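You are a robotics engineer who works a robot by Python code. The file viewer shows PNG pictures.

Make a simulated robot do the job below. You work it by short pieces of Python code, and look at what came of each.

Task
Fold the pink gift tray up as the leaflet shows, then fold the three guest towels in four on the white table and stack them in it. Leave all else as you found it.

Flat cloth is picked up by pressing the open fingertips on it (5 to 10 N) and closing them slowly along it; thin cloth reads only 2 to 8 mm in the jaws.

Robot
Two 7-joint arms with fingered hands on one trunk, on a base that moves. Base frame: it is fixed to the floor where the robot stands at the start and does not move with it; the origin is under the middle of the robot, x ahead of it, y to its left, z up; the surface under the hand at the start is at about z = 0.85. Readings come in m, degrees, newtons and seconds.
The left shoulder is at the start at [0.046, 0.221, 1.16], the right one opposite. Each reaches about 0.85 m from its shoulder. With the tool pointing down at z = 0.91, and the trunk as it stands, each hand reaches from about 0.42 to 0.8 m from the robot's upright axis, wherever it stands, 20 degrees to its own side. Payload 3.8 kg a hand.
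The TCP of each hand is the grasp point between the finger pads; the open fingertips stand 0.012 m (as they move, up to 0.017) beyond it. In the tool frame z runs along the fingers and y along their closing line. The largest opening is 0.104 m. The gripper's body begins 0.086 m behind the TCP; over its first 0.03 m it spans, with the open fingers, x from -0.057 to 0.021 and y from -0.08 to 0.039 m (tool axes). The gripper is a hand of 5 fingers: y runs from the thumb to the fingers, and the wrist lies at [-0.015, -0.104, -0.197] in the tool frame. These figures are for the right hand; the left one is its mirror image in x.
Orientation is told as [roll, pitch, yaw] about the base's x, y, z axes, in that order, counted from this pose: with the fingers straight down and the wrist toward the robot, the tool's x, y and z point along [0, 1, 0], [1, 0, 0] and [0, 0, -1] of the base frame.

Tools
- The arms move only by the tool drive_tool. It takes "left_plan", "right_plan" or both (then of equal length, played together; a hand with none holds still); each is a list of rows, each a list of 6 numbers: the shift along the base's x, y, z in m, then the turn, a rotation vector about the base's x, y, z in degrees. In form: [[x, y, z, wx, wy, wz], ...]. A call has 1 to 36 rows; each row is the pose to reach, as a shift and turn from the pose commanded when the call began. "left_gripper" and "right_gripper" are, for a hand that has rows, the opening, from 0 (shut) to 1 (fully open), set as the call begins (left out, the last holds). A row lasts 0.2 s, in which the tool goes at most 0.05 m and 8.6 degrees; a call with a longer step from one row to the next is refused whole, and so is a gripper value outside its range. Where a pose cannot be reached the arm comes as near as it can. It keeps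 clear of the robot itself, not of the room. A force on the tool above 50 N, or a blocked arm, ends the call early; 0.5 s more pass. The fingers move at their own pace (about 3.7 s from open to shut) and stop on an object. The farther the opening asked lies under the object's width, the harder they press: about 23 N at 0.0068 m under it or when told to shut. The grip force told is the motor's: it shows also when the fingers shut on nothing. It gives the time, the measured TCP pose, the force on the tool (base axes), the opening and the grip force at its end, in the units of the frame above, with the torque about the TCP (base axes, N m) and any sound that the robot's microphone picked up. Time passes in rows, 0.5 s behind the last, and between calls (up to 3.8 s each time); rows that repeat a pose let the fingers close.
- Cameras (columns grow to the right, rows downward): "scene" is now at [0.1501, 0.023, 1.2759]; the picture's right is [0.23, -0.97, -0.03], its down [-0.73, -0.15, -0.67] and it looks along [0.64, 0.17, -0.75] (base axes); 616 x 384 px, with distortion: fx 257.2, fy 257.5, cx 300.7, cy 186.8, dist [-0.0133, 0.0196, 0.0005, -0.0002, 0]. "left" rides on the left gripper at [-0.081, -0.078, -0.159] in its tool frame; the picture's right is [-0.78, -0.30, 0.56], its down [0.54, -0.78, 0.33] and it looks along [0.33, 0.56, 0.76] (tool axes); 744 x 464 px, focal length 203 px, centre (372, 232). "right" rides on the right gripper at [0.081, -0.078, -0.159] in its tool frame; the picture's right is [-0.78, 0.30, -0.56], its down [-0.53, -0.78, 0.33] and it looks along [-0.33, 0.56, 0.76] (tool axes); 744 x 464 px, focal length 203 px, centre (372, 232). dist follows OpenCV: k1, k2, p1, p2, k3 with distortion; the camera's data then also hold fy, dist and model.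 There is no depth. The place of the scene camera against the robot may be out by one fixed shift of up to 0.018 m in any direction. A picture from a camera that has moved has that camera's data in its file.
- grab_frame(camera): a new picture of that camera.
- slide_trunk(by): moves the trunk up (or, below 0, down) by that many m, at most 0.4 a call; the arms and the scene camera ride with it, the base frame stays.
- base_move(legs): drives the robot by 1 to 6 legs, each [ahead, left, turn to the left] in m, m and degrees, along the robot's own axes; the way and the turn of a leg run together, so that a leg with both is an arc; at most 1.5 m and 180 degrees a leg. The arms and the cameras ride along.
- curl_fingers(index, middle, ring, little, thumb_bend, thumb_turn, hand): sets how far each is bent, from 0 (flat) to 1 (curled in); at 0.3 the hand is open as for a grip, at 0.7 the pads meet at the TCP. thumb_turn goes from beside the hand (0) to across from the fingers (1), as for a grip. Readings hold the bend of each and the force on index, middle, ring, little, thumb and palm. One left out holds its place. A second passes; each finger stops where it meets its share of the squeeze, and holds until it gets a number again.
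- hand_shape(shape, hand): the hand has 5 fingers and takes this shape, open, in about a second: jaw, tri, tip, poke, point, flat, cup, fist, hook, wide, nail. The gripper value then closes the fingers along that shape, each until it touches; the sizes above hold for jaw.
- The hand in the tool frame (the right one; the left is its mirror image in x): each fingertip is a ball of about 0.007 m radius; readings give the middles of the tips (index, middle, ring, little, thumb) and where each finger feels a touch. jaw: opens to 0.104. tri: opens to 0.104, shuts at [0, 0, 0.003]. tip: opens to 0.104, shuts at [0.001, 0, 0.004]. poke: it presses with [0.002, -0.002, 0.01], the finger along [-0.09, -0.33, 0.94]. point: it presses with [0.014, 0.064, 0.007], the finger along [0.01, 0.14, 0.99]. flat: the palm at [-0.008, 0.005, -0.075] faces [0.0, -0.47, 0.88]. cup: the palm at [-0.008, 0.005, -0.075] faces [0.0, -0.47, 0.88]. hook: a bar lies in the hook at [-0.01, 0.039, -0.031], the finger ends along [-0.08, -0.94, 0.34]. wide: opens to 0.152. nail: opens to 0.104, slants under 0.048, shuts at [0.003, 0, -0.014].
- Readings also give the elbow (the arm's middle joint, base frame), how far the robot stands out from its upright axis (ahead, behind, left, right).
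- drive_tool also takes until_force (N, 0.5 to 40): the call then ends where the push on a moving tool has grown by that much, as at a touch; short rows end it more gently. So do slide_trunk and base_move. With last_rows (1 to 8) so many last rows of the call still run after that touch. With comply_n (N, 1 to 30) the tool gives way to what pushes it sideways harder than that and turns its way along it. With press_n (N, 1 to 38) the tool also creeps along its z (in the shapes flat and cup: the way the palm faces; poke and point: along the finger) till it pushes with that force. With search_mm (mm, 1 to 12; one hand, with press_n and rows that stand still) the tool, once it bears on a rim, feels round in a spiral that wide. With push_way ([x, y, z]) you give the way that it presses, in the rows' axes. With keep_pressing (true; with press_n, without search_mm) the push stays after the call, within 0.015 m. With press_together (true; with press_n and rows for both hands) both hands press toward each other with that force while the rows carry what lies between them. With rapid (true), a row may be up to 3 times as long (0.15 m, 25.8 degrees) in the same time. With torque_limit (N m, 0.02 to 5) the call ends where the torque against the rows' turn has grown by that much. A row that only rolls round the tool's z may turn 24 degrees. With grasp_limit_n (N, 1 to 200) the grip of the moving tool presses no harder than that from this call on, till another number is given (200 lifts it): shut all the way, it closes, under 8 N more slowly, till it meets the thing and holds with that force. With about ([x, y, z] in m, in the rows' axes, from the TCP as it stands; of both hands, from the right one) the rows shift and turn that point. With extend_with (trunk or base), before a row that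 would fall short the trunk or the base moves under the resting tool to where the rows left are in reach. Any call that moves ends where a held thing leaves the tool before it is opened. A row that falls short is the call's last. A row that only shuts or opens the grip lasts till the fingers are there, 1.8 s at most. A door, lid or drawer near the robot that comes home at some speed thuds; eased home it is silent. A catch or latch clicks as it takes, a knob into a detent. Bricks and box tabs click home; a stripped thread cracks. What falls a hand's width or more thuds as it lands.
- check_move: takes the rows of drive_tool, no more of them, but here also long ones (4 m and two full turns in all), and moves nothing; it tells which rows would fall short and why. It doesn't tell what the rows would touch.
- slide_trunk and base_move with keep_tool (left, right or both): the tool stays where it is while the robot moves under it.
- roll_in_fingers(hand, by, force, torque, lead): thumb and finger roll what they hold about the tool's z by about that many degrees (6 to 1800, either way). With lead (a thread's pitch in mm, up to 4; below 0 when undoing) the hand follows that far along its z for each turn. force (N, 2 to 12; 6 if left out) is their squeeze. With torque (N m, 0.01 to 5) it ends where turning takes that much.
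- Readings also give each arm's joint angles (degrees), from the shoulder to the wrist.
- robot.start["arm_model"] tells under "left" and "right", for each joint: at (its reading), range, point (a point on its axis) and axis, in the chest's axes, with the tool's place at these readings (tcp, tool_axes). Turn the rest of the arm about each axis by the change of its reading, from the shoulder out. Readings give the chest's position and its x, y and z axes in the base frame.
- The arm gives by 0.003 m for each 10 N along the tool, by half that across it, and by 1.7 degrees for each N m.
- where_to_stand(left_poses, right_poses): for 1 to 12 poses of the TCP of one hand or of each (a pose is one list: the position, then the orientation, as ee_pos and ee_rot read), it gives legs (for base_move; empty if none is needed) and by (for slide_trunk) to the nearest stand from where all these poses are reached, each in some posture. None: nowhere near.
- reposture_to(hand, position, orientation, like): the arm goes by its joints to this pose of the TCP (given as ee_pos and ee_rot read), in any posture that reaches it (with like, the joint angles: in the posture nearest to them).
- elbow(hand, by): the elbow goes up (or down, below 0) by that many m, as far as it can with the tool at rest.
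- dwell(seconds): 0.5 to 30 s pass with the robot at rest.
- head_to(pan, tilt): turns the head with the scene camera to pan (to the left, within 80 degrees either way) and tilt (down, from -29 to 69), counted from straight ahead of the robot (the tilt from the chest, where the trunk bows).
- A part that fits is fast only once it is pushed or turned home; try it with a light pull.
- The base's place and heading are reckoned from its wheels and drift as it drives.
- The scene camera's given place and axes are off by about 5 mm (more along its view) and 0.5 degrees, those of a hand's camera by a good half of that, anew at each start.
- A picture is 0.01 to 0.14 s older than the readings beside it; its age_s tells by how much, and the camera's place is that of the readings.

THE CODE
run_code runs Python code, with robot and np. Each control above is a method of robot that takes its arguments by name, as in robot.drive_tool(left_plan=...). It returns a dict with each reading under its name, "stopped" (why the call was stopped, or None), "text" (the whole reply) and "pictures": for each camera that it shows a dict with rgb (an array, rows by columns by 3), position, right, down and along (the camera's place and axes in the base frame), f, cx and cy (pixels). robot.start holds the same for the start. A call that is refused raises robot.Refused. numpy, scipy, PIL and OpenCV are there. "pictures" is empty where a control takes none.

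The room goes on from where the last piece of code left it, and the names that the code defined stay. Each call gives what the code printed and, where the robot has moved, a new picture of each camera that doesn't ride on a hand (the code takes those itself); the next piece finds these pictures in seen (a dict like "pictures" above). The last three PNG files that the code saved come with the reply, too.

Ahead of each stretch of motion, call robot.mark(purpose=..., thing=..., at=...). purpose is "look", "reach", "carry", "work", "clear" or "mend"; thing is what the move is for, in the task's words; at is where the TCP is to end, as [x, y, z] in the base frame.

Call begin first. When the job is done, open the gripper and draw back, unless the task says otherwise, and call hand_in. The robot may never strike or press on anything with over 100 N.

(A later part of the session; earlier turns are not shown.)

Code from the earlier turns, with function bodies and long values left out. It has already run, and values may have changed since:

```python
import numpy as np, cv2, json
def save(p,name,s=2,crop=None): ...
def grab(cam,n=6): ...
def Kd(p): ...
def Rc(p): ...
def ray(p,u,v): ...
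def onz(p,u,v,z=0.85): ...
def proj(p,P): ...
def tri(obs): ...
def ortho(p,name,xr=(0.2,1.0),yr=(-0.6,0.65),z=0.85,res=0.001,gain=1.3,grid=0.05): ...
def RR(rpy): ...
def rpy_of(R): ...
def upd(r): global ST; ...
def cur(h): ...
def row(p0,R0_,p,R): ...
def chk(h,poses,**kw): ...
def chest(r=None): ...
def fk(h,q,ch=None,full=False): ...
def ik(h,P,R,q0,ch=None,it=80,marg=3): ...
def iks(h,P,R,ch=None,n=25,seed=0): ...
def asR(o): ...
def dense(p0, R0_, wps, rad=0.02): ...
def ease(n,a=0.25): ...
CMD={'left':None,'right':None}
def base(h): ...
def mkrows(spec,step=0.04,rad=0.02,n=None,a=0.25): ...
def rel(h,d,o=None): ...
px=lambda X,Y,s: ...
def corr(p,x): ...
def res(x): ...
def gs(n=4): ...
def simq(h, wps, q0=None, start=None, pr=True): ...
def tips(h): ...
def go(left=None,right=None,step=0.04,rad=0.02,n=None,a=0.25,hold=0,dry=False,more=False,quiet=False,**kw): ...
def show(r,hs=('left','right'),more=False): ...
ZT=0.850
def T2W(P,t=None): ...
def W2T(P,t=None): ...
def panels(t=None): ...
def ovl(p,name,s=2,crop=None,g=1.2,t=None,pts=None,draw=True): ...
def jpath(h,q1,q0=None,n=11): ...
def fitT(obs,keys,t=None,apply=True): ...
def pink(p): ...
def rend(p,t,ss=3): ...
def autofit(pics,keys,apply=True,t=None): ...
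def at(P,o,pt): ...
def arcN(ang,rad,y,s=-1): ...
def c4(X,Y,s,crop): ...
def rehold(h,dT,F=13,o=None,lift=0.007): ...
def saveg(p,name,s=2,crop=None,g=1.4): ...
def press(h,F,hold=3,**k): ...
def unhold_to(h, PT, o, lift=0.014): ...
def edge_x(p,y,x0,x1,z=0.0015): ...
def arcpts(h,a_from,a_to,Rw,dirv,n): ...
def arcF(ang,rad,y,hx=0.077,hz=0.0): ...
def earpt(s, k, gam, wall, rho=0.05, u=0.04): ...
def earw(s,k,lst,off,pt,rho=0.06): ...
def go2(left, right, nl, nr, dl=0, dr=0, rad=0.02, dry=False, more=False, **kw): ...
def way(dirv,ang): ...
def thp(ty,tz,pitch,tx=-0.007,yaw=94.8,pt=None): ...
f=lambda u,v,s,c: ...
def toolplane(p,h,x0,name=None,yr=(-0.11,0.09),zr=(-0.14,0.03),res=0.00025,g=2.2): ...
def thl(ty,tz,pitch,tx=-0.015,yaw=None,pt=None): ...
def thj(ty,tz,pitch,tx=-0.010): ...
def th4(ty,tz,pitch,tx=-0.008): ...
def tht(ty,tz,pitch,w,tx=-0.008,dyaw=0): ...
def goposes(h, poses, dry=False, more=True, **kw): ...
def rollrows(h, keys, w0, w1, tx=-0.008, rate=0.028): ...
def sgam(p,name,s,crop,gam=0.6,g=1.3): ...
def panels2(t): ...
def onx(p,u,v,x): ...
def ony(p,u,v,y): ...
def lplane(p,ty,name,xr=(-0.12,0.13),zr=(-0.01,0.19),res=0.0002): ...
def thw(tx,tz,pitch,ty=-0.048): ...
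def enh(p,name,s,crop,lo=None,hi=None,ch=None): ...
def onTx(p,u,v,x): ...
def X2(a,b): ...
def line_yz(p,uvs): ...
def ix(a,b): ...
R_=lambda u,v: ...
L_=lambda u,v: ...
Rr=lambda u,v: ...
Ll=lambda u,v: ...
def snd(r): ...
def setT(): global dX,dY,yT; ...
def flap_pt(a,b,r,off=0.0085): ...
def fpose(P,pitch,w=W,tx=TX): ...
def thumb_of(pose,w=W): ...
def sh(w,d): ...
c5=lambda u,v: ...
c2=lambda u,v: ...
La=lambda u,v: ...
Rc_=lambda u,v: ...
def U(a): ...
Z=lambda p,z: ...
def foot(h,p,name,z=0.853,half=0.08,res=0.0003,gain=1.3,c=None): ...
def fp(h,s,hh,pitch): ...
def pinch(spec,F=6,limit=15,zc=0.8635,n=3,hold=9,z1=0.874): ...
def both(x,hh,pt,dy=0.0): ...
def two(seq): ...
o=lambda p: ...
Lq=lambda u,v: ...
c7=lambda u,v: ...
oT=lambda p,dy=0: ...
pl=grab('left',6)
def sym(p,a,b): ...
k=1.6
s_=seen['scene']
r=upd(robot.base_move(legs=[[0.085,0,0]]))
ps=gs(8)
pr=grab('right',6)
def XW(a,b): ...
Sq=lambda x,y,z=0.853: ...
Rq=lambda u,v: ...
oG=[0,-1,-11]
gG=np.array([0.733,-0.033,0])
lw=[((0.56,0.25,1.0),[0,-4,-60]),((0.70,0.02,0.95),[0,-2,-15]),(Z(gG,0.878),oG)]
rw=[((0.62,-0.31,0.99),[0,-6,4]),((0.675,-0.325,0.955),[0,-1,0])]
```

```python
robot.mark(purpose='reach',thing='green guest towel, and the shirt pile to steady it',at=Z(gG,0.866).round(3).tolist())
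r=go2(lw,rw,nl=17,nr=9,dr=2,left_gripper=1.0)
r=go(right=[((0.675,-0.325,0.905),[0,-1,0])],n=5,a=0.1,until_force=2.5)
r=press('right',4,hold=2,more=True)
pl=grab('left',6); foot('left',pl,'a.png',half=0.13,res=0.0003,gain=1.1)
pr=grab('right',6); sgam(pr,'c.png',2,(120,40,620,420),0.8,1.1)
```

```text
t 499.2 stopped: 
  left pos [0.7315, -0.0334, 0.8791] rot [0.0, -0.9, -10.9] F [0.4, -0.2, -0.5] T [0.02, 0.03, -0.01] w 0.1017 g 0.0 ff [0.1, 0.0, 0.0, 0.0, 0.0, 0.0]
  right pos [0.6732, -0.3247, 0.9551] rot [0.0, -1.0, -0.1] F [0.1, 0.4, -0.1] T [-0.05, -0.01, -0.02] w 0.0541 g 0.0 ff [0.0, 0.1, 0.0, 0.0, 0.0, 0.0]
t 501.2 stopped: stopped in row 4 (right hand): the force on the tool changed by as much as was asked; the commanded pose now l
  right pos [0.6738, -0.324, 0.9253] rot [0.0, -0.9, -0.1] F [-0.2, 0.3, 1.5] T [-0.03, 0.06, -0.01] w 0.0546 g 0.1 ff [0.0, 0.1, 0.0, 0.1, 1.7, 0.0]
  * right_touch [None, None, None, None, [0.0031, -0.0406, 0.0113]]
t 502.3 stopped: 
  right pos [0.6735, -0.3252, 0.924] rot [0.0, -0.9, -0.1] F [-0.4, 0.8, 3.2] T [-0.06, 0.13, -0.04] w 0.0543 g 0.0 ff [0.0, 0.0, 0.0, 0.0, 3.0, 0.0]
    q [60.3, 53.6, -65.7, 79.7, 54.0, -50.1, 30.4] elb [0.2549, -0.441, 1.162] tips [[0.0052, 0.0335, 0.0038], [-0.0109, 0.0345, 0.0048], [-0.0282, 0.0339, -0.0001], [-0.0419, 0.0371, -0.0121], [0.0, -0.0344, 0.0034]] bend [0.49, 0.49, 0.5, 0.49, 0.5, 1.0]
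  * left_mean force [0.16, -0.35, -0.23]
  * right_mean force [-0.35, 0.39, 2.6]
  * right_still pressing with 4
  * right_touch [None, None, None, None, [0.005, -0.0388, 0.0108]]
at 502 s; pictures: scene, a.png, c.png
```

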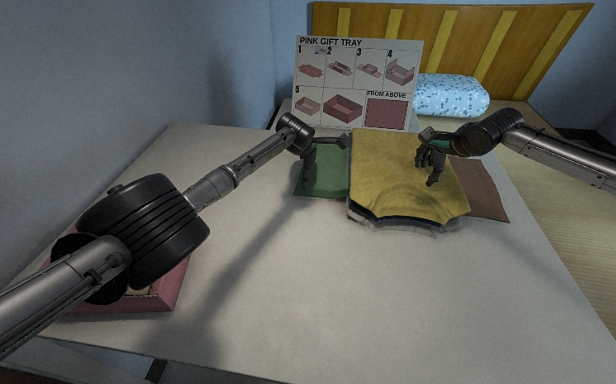

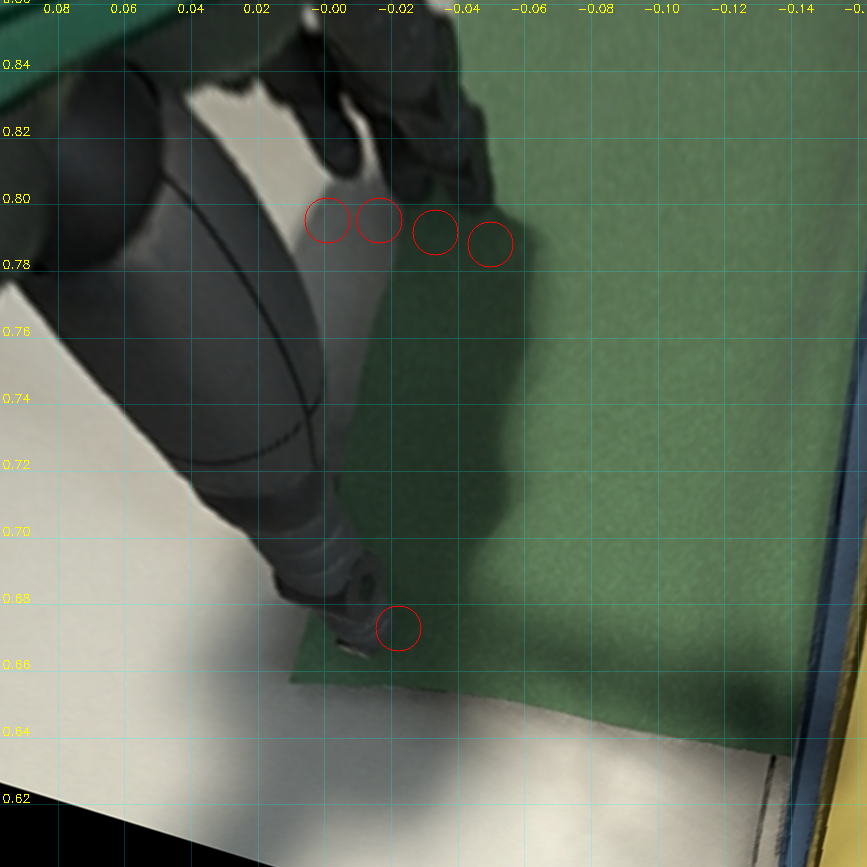

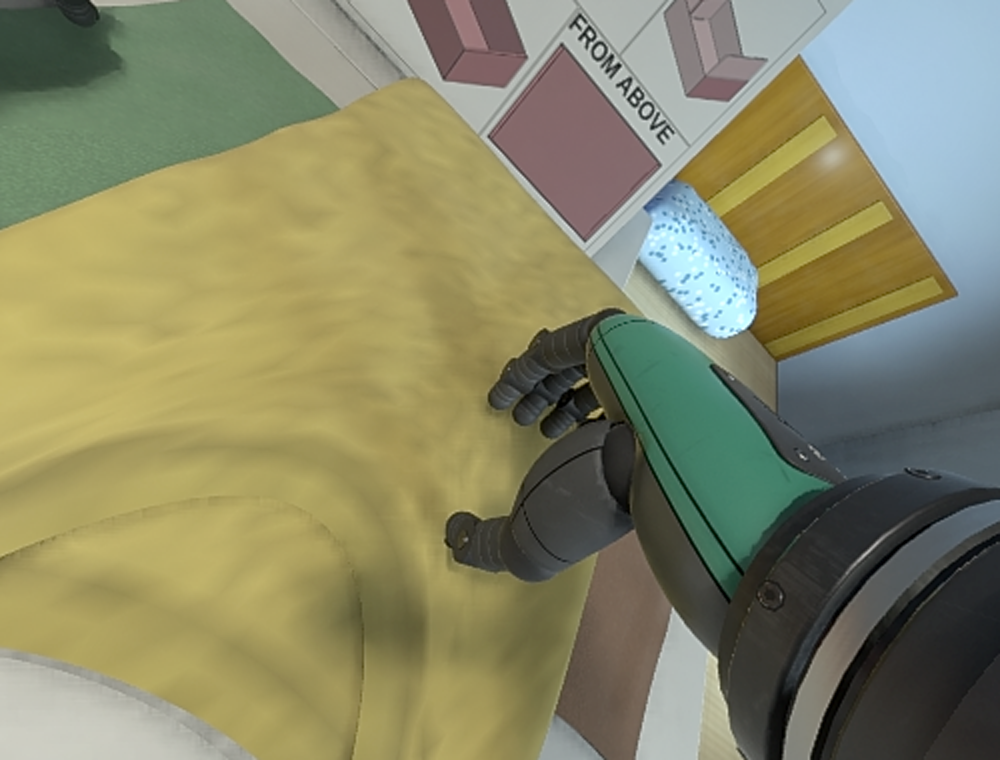

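```python
gG=np.array([0.731,-0.047,0])
r=go(left=[(Z(gG,0.872),oG),(Z(gG,0.8645),oG)],n=3,rad=0.005,quiet=True)
r=go(left=[rel('left',[0,0,0])],n=1,hold=1,press_n=7)
robot.mark(purpose='work',thing='green guest towel: draw it out of the pile',at=[0.705,0.11,0.865])
r=go(left=[rel('left',[-0.008,0.05,0])],n=7,press_n=7,push_way=[0,0,-1]); show(r,('right',))
pl=grab('left',6); foot('left',pl,'a.png',half=0.17,res=0.0004,gain=1.1)
ps=gs(6); ortho(ps,'b.png',xr=(0.45,1.0),yr=(-0.62,0.25),z=0.853,res=0.0008,gain=1.5)
```

```text
t 504.8 stopped: 
  left pos [0.7297, -0.0476, 0.8612] rot [0.0, -0.9, -11.0] F [0.4, 0.5, 3.5] T [0.06, 0.06, 0.03] w 0.0967 g 0.0 ff [0.0, 0.0, 0.0, 0.0, 0.0, 0.1]
  * left_mean force [0.63, 0.15, 1.67]
  * right_mean force [-0.44, 0.15, 3.86]
  * right_still pressing with 4
  * right_touch [None, None, None, None, [0.0044, -0.0383, 0.0119]]
t 506.7 stopped: 
  left pos [0.7221, -0.0013, 0.862] rot [-0.2, -1.4, -10.8] F [-0.5, -4.4, 7.9] T [0.08, -0.04, 0.1] w 0.0915 g 0.1 ff [0.0, 0.0, 0.1, 0.0, 0.1, 0.1]
  * right_still pressing with 4
  * right_touch [None, None, None, None, [0.0043, -0.0389, 0.0124]]
t 506.7 stopped: 
  right pos [0.6729, -0.3245, 0.9245] rot [0.1, -1.0, -0.1] F [0.4, 0.5, 3.5] T [-0.01, 0.1, -0.03] w 0.0546 g 0.0 ff [0.0, 0.1, 0.1, 0.0, 3.6, 0.1]
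  * right_still pressing with 4
  * right_touch [None, None, None, None, [0.0043, -0.0389, 0.0124]]
at 507 s; pictures: scene, a.png, b.png
```

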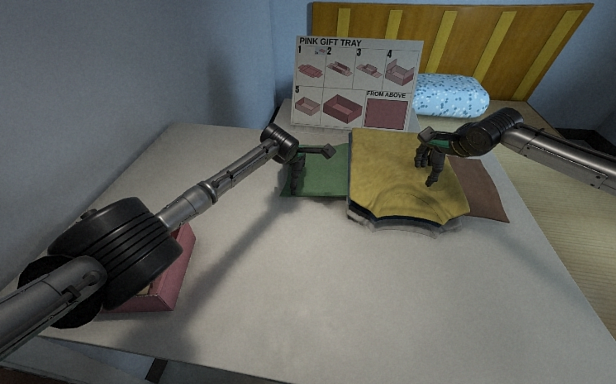

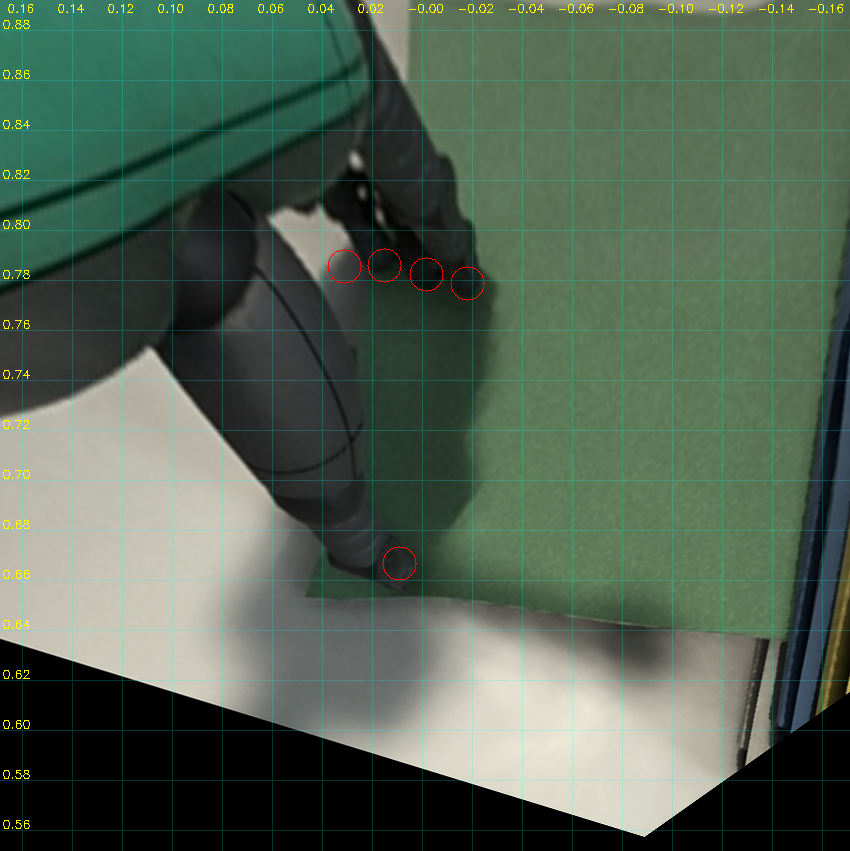

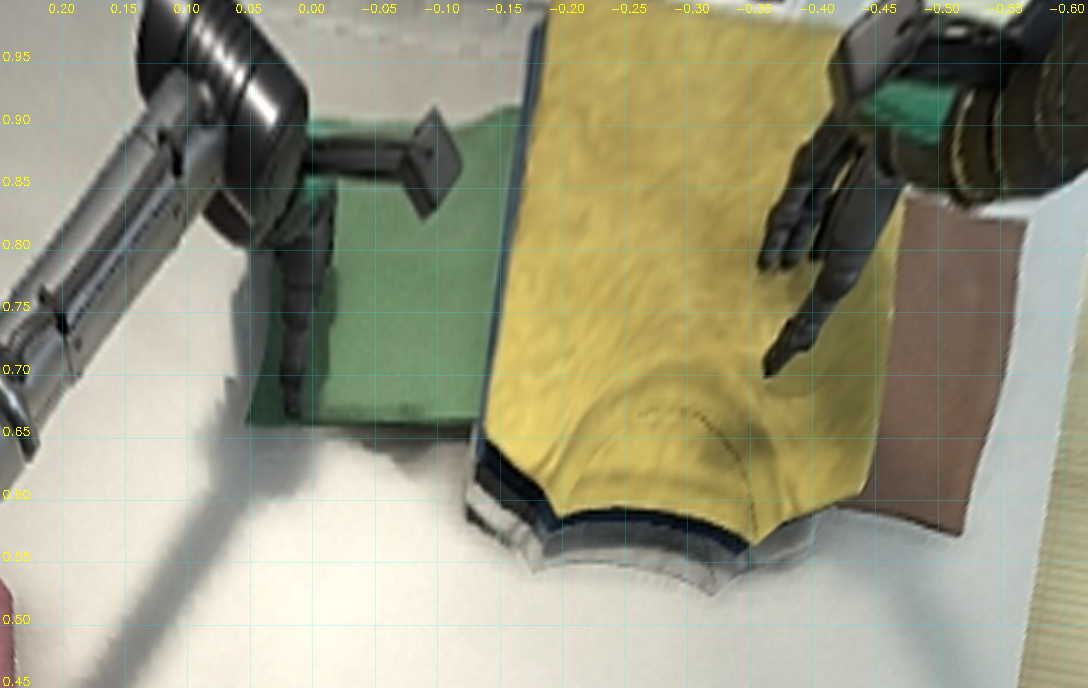

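```python
p,R=base('left'); zt=p[2]
r=go(left=[((0.712,0.115,zt),[0,-1,-10])],step=0.014,a=0.15,press_n=7,push_way=[0,0,-1]); show(r,('right',))
pl=grab('left',4); foot('left',pl,'a.png',half=0.2,res=0.0005,gain=1.1,c=cur('left')[0]+[0.03,-0.1,0])
ps=gs(4); ortho(ps,'b.png',xr=(0.45,1.0),yr=(-0.62,0.25),z=0.853,res=0.0008,gain=1.5)
```

```text
t 511.7 stopped: 
  left pos [0.7114, 0.1126, 0.8628] rot [-0.2, -1.4, -10.0] F [0.9, -2.4, 7.7] T [0.11, -0.03, -0.03] w 0.0915 g 0.0 ff [0.0, 0.0, 0.0, 0.0, 0.0, 0.0]
  * right_still pressing with 4
  * right_touch [None, None, None, None, [0.0028, -0.0406, 0.011]]
t 511.7 stopped: 
  right pos [0.673, -0.3248, 0.9235] rot [0.0, -1.0, -0.1] F [-0.4, 0.8, 2.8] T [-0.04, 0.08, -0.05] w 0.0546 g 0.2 ff [0.0, 0.0, 0.1, 0.0, 2.9, 0.1]
  * right_still pressing with 4
  * right_touch [None, None, None, None, [0.0028, -0.0406, 0.011]]
at 512 s; pictures: scene, a.png, b.png
```

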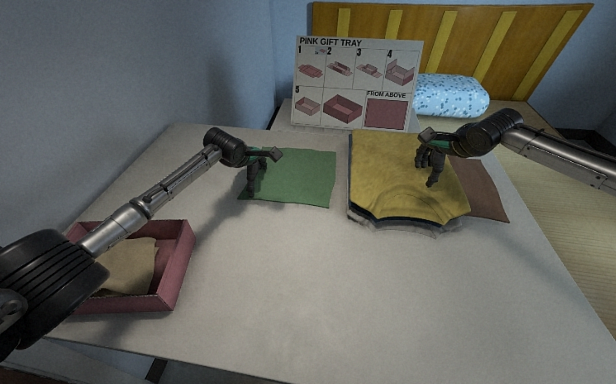

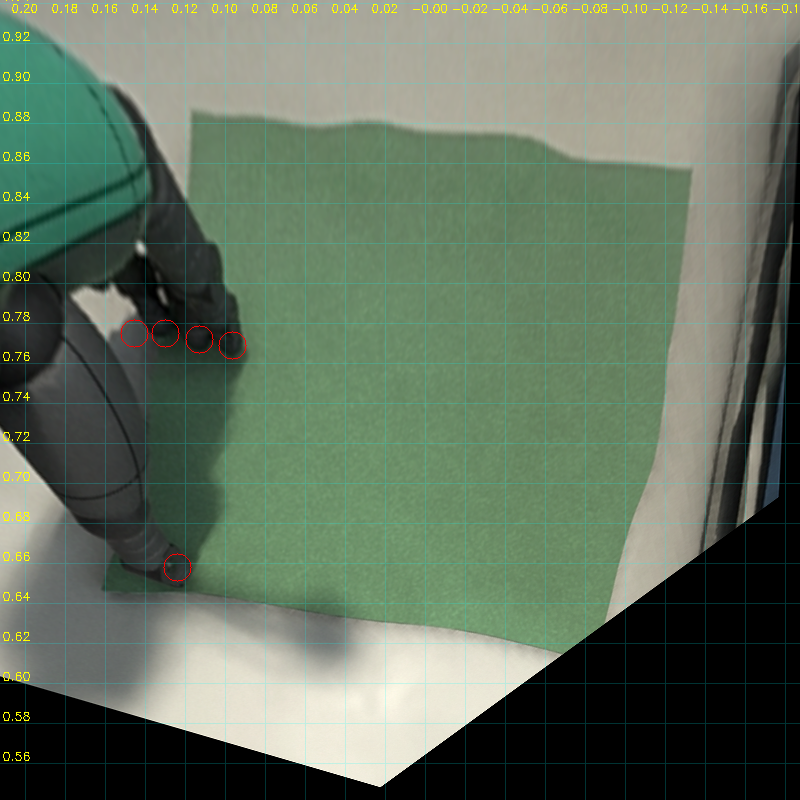

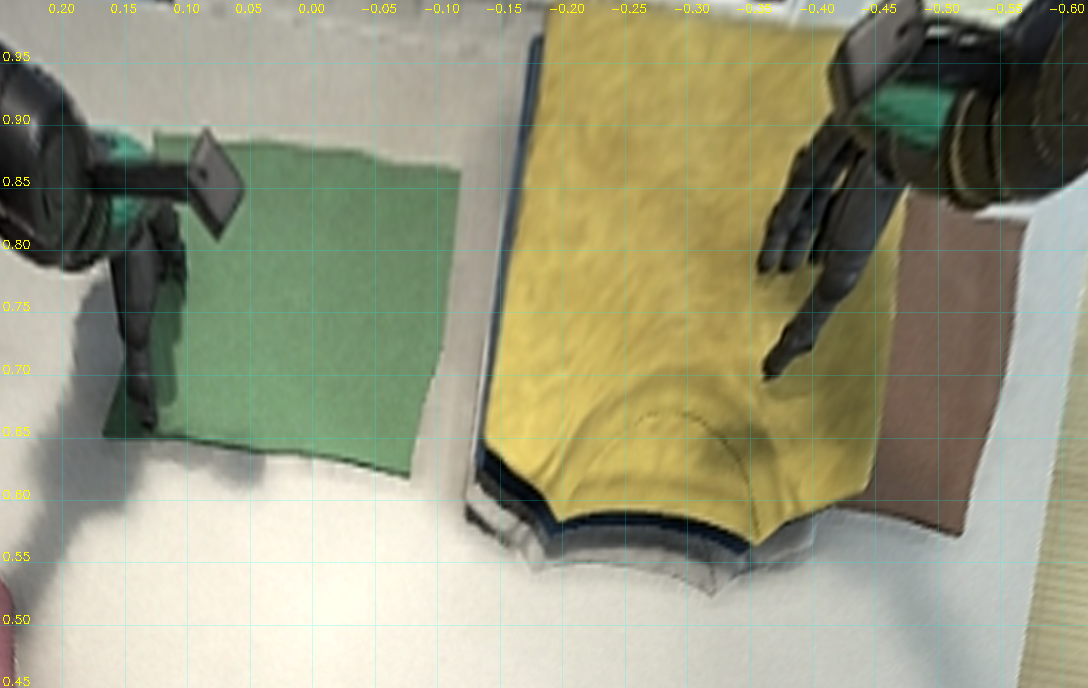

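```python
p,R=base('left'); zt=p[2]
robot.mark(purpose='carry',thing='green guest towel: slide it to the folding place',at=[0.66,0.138,0.864])
r=go(left=[((0.66,0.138,zt),[0,-1,-4])],step=0.014,press_n=4.5,push_way=[0,0,-1])
CMD['left']=None; CMD['right']=None
oLl=[0,-0.5,-15]; oRr=[0,-0.5,9]
lw=[rel('left',[0,0,0.03]),((0.70,0.146,0.895),oLl)]
rw=[rel('right',[0,0,0.035]),((0.68,-0.12,0.965),[0,-1,6]),((0.69,-0.05,0.895),oRr)]
simq('left',lw); simq('right',rw)
robot.mark(purpose='reach',thing='green guest towel: both ends of its middle line',at=[0.69,-0.05,0.864])
r=go2(lw,rw,nl=9,nr=12,left_gripper=0.47,right_gripper=0.47,more=True)
ps=gs(6); pl=grab('left',6); pr=grab('right',6)
ortho(ps,'b.png',xr=(0.52,0.9),yr=(-0.16,0.26),z=0.853,res=0.0005,gain=1.5)
ortho(pl,'a.png',xr=(0.52,0.9),yr=(-0.16,0.26),z=0.853,res=0.0005,gain=1.1)
ortho(pr,'c.png',xr=(0.52,0.9),yr=(-0.16,0.26),z=0.853,res=0.0005,gain=1.1)
```

```text
t 513.8 stopped: 
  left pos [0.66, 0.136, 0.8642] rot [-0.2, -1.1, -3.9] F [1.5, -1.0, 5.1] T [0.07, -0.02, 0.04] w 0.0928 g 0.0 ff [0.0, 0.0, 0.0, 0.0, 0.0, 0.0]
  * right_still pressing with 4
  * right_touch [None, None, None, None, [0.0042, -0.0399, 0.0119]]
[0.66  0.136 0.894] [-0. -1. -4.] q [ 43.  27. -45.  84.  24. -66.  35.] elb [0.28 0.33 1.06] err 0.0
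[0.7   0.146 0.895] [  0.  -0. -15.] q [ 50.  25. -46.  69.  37. -58.  15.] elb [0.3  0.32 1.09] err 0.0
[ 0.673 -0.325  0.958] [ 0. -1. -0.] q [ 63.  55. -65.  82.  56. -54.  30.] elb [ 0.25 -0.45  1.17] err 0.0
[ 0.68  -0.12   0.965] [ 0. -1.  6.] q [ 67.  33. -69.  82.  43. -64.  44.] elb [ 0.32 -0.36  1.15] err 0.0
[ 0.69  -0.05   0.895] [-0. -0.  9.] q [ 65.  20. -73.  68.  38. -57.  45.] elb [ 0.34 -0.29  1.13] err 0.0
t 517.5 stopped: 
  left pos [0.698, 0.1487, 0.8911] rot [0.1, -0.4, -14.9] F [0.2, -0.2, -0.4] T [0.04, 0.01, 0.02] w 0.0476 g 0.0 ff [0.1, 0.0, 0.0, 0.0, 0.1, 0.0]
    q [48.9, 24.8, -44.8, 70.4, 36.7, -58.3, 15.1] elb [0.2991, 0.3239, 1.082] tips [[-0.0065, 0.0303, 0.0044], [0.0112, 0.031, 0.0038], [0.0282, 0.032, 0.0007], [0.0425, 0.0333, -0.0117], [0.0001, -0.0317, 0.003]] bend [0.51, 0.51, 0.51, 0.51, 0.52, 1.0]
  right pos [0.6913, -0.0496, 0.8935] rot [-0.2, -0.7, 8.9] F [-0.1, 0.1, -0.2] T [-0.02, -0.03, -0.01] w 0.0489 g 0.0 ff [0.0, 0.0, 0.0, 0.1, 0.0, 0.0]
    q [64.3, 19.6, -73.4, 67.8, 37.2, -56.6, 45.1] elb [0.339, -0.2931, 1.1279] tips [[0.0063, 0.0309, 0.0037], [-0.0122, 0.0324, 0.004], [-0.0277, 0.0324, -0.0007], [-0.0426, 0.0347, -0.012], [0.0001, -0.0324, 0.0035]] bend [0.51, 0.51, 0.51, 0.51, 0.5, 1.0]
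at 517 s; pictures: scene, b.png, a.png, c.png
```

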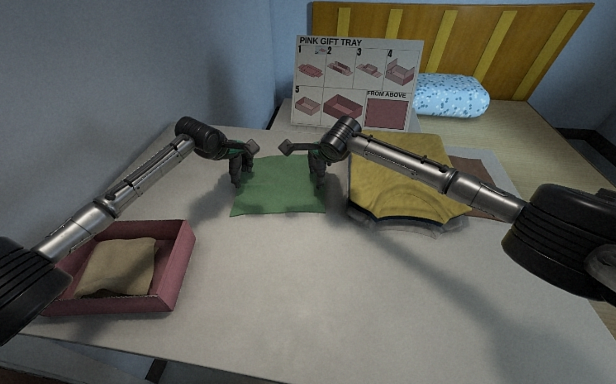

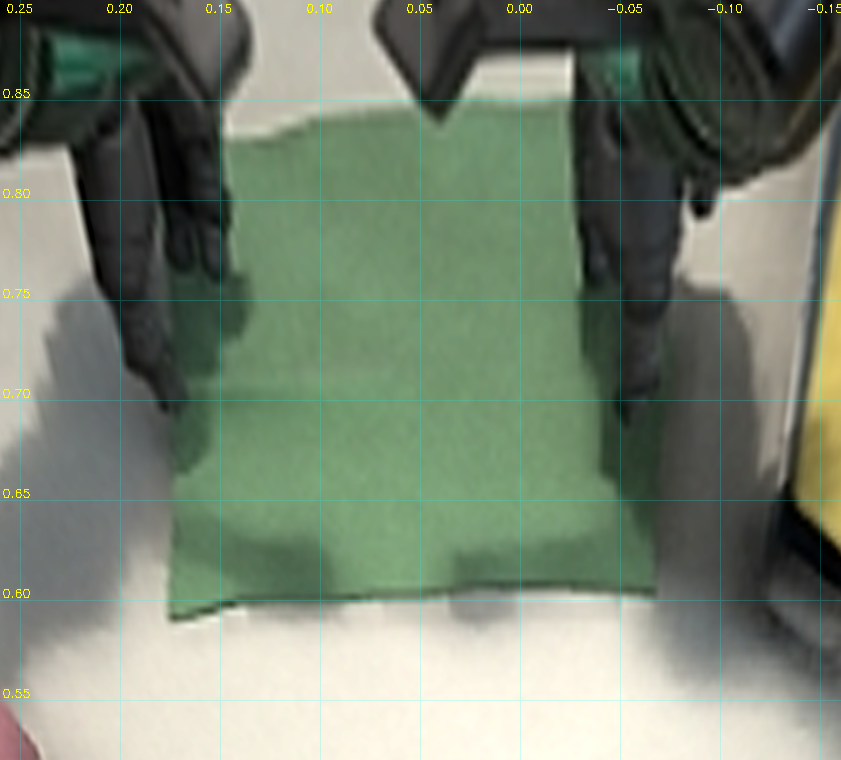

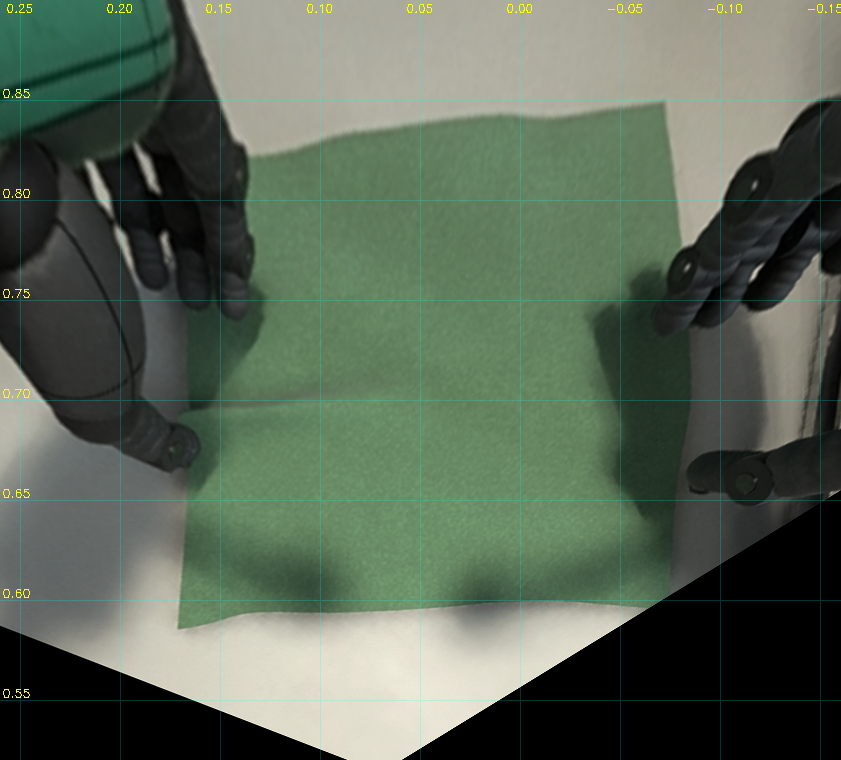

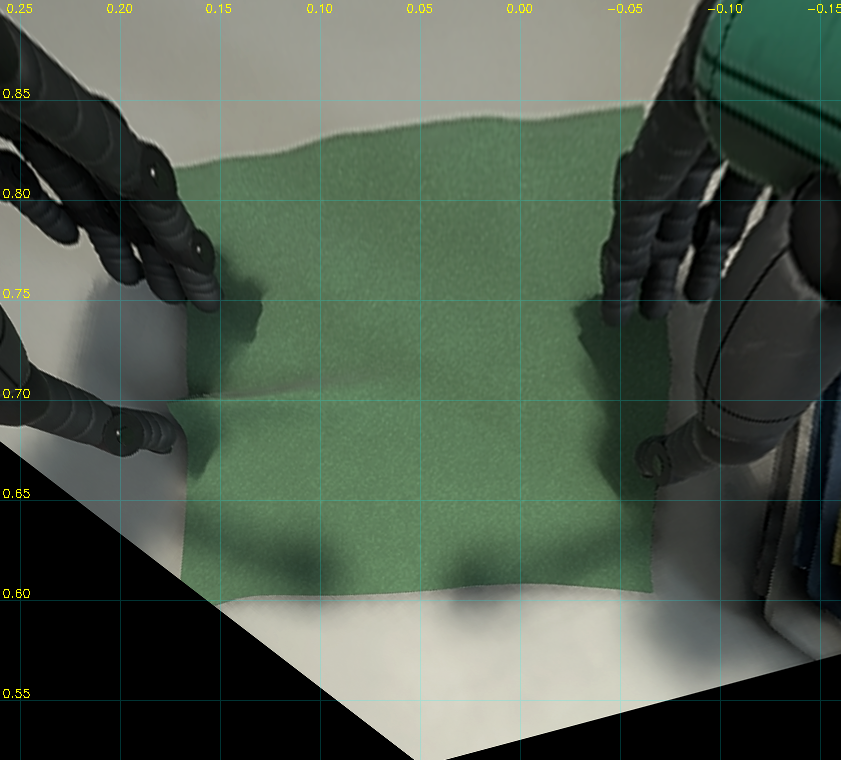

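```python
gL=np.array([0.710,0.139,0]); gR=np.array([0.7285,-0.047,0]); oLl=[0,-0.5,-6]; oRr=[0,-0.5,17]
def pinch2(gL,oLl,gR,oRr,F=6,zc=0.8635,n=4,inw=0.003):
    go(left=[(Z(gL,0.876),oLl),(Z(gL,zc),oLl)],right=[(Z(gR,0.876),oRr),(Z(gR,zc),oRr)],n=n,rad=0.005,quiet=True)
    go(left=[rel('left',[0,0,0])],right=[rel('right',[0,0,0])],n=1,hold=1,press_n=F)
    u=(gL-gR); u=u/np.linalg.norm(u)
    return go(left=[rel('left',-inw*u)],right=[rel('right',inw*u)],n=8,a=0.1,hold=1,press_n=F,grasp_limit_n=15,left_gripper=0,right_gripper=0,more=True)
r=pinch2(gL,oLl,gR,oRr)
pr=grab('right',6); pl=grab('left',6); ps=gs(6)
ortho(ps,'b.png',xr=(0.52,0.9),yr=(-0.16,0.26),z=0.853,res=0.0005,gain=1.5)
sgam(pr,'c.png',2,(60,0,560,464),0.7,1.2); sgam(pl,'a.png',2,(184,0,684,464),0.7,1.2)
```

```text
t 520.3 stopped: 
  left pos [0.7087, 0.1411, 0.864] rot [0.4, -0.8, -5.9] F [-0.7, 0.1, 6.8] T [0.09, 0.04, 0.01] w 0.0494 g 0.0 ff [0.0, 0.0, 0.0, 0.0, 0.1, 0.0]
  right pos [0.7287, -0.046, 0.8625] rot [0.2, -0.7, 17.0] F [-0.6, 1.2, 3.9] T [-0.05, 0.01, -0.03] w 0.0486 g 0.2 ff [0.0, 0.1, 0.1, 0.0, 0.0, 0.2]
  * left_mean force [-0.72, 0.15, 6.34]
  * right_mean force [-0.8, 1.28, 3.92]
t 524.5 stopped: 
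  left pos [0.7082, 0.139, 0.865] rot [0.4, -0.6, -5.8] F [-0.7, 1.1, 6.0] T [0.1, 0.05, 0.03] w 0.0 g 15.1 ff [0.1, 0.0, 0.0, 0.0, 0.0, 0.0]
    q [49.0, 19.5, -45.8, 63.9, 26.8, -56.9, 26.3] elb [0.3051, 0.2982, 1.0762] tips [[-0.0058, 0.0053, 0.005], [0.0107, 0.0053, 0.0049], [0.028, 0.0002, 0.0004], [0.0437, 0.0023, -0.0121], [-0.0006, -0.0131, 0.0039]] bend [0.68, 0.7, 0.72, 0.72, 0.7, 1.0]
  right pos [0.7289, -0.0436, 0.8642] rot [0.2, -0.8, 17.0] F [-0.5, -0.3, 6.3] T [-0.02, 0.0, 0.01] w 0.0 g 15.3 ff [0.0, 0.0, 0.0, 0.1, 0.0, 0.0]
    q [65.4, 9.6, -71.8, 44.7, 48.1, -44.1, 23.0] elb [0.349, -0.243, 1.1302] tips [[0.0043, 0.0042, 0.004], [-0.0116, 0.0019, 0.0031], [-0.0288, 0.0, 0.0002], [-0.0416, 0.0019, -0.0123], [0.0006, -0.0146, 0.0033]] bend [0.7, 0.71, 0.72, 0.72, 0.65, 1.0]
at 525 s; pictures: scene, b.png, c.png, a.png
```

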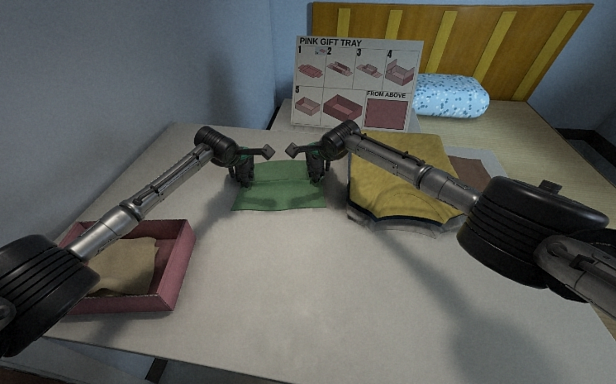

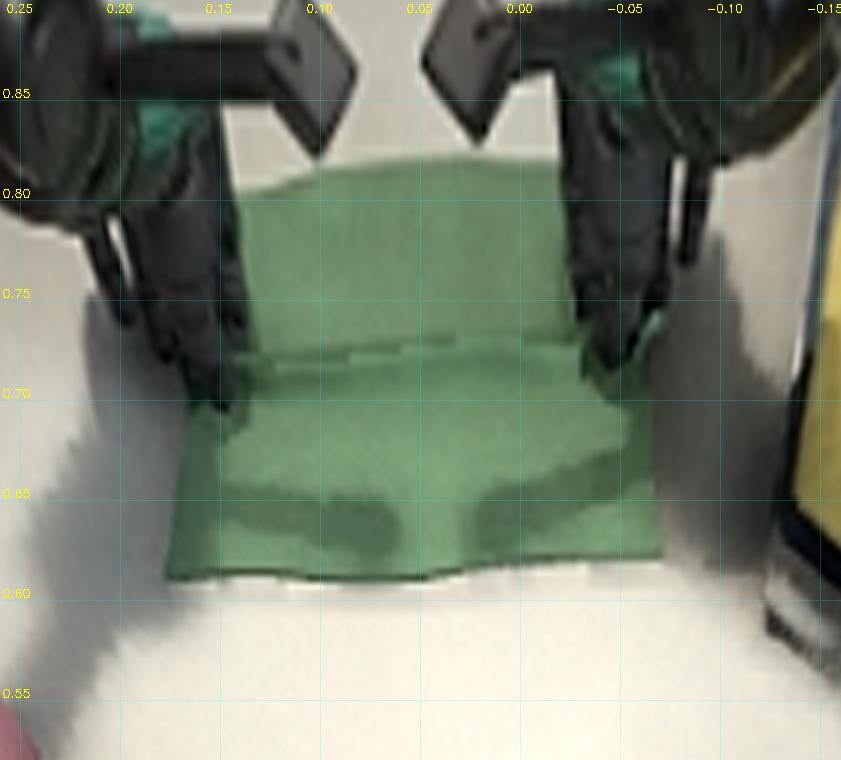

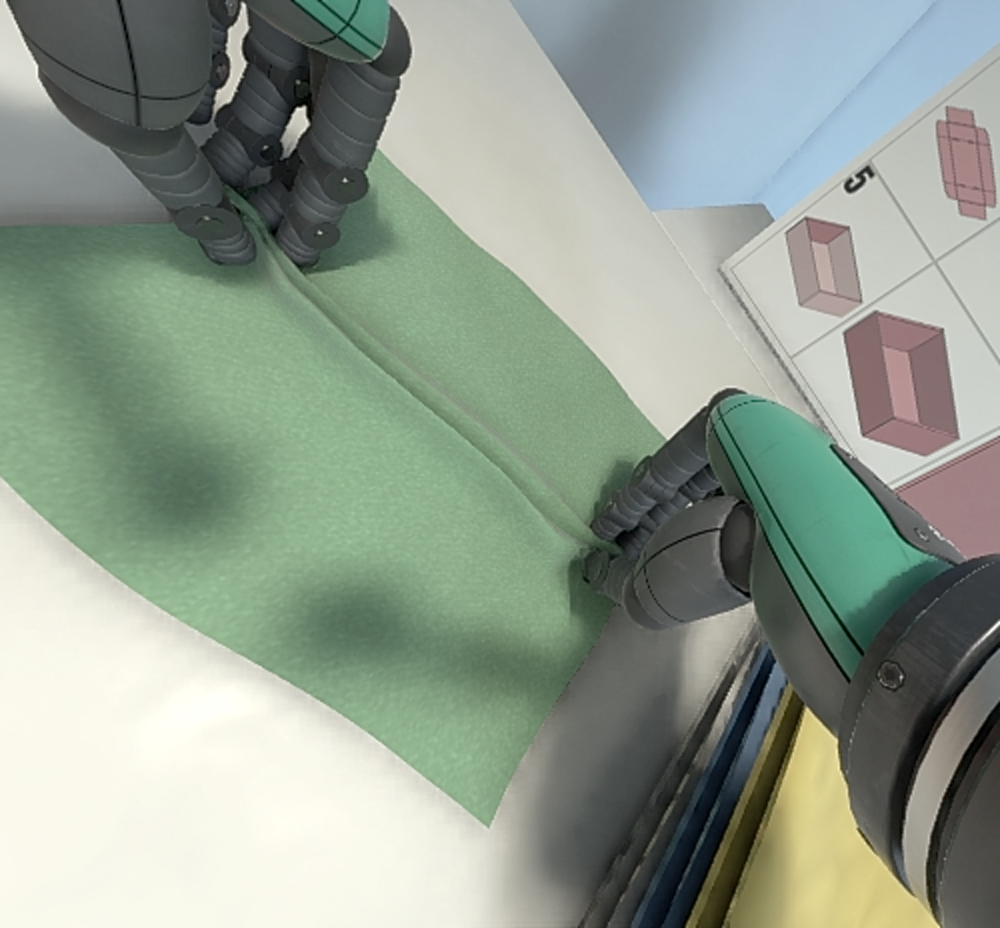

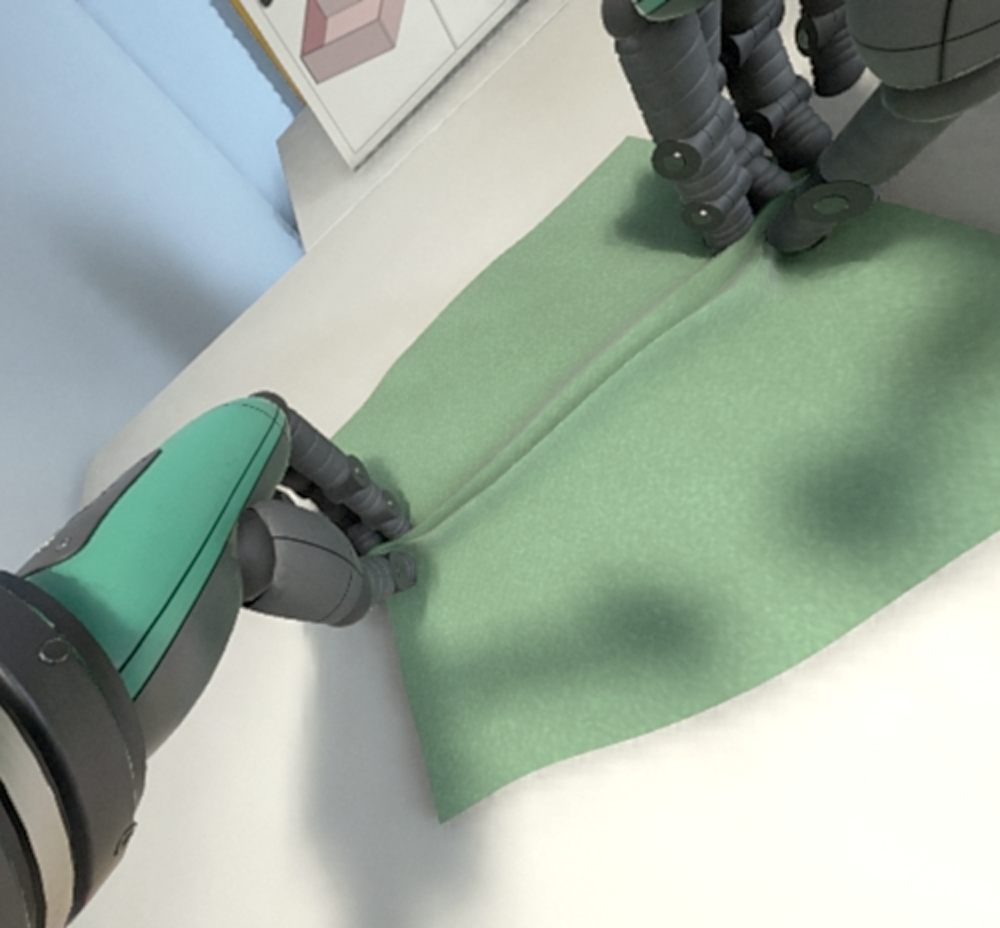

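```python
def both(x,hh,pt,yc,sep=0.187,rot=0.0,dy=11.5):
    ux,uy=U(rot); c=np.array([x,yc,ZT+hh]); return (c+sep/2*uy,[0,pt,rot-dy]),(c-sep/2*uy,[0,pt,rot+dy])
robot.mark(purpose='work',thing='green guest towel: first fold, lift by the middle line and lay it down doubled',at=[0.545,-0.06,0.876])
r=go(**two([(0.719,0.05,-1,0.047,0.185,5),(0.725,0.138,-5,0.04,0.187,0)]),step=0.022,rad=0.03)
pr=grab('right',2); pl=grab('left',2); ps=gs(2)
sgam(ps,'b.png',6,(200,100,380,250),0.7,1.3)
sgam(pr,'c.png',2,(60,0,560,464),0.7,1.2); sgam(pl,'a.png',2,(184,0,684,464),0.7,1.2)
```

```text
t 526.3 stopped: 
  left pos [0.7234, 0.1356, 0.9859] rot [0.1, -4.7, -11.2] F [0.0, -2.0, -0.5] T [0.01, -0.01, 0.02] w 0.0 g 15.1 ff [0.0, 0.0, 0.0, 0.0, 0.0, 0.0]
  right pos [0.7259, -0.0529, 0.9863] rot [0.0, -5.2, 11.5] F [-0.2, 2.5, -0.4] T [-0.05, -0.05, -0.05] w 0.0 g 14.9 ff [0.0, 0.0, 0.0, 0.1, 0.1, 0.0]
at 526 s; pictures: scene, b.png, c.png, a.png
```

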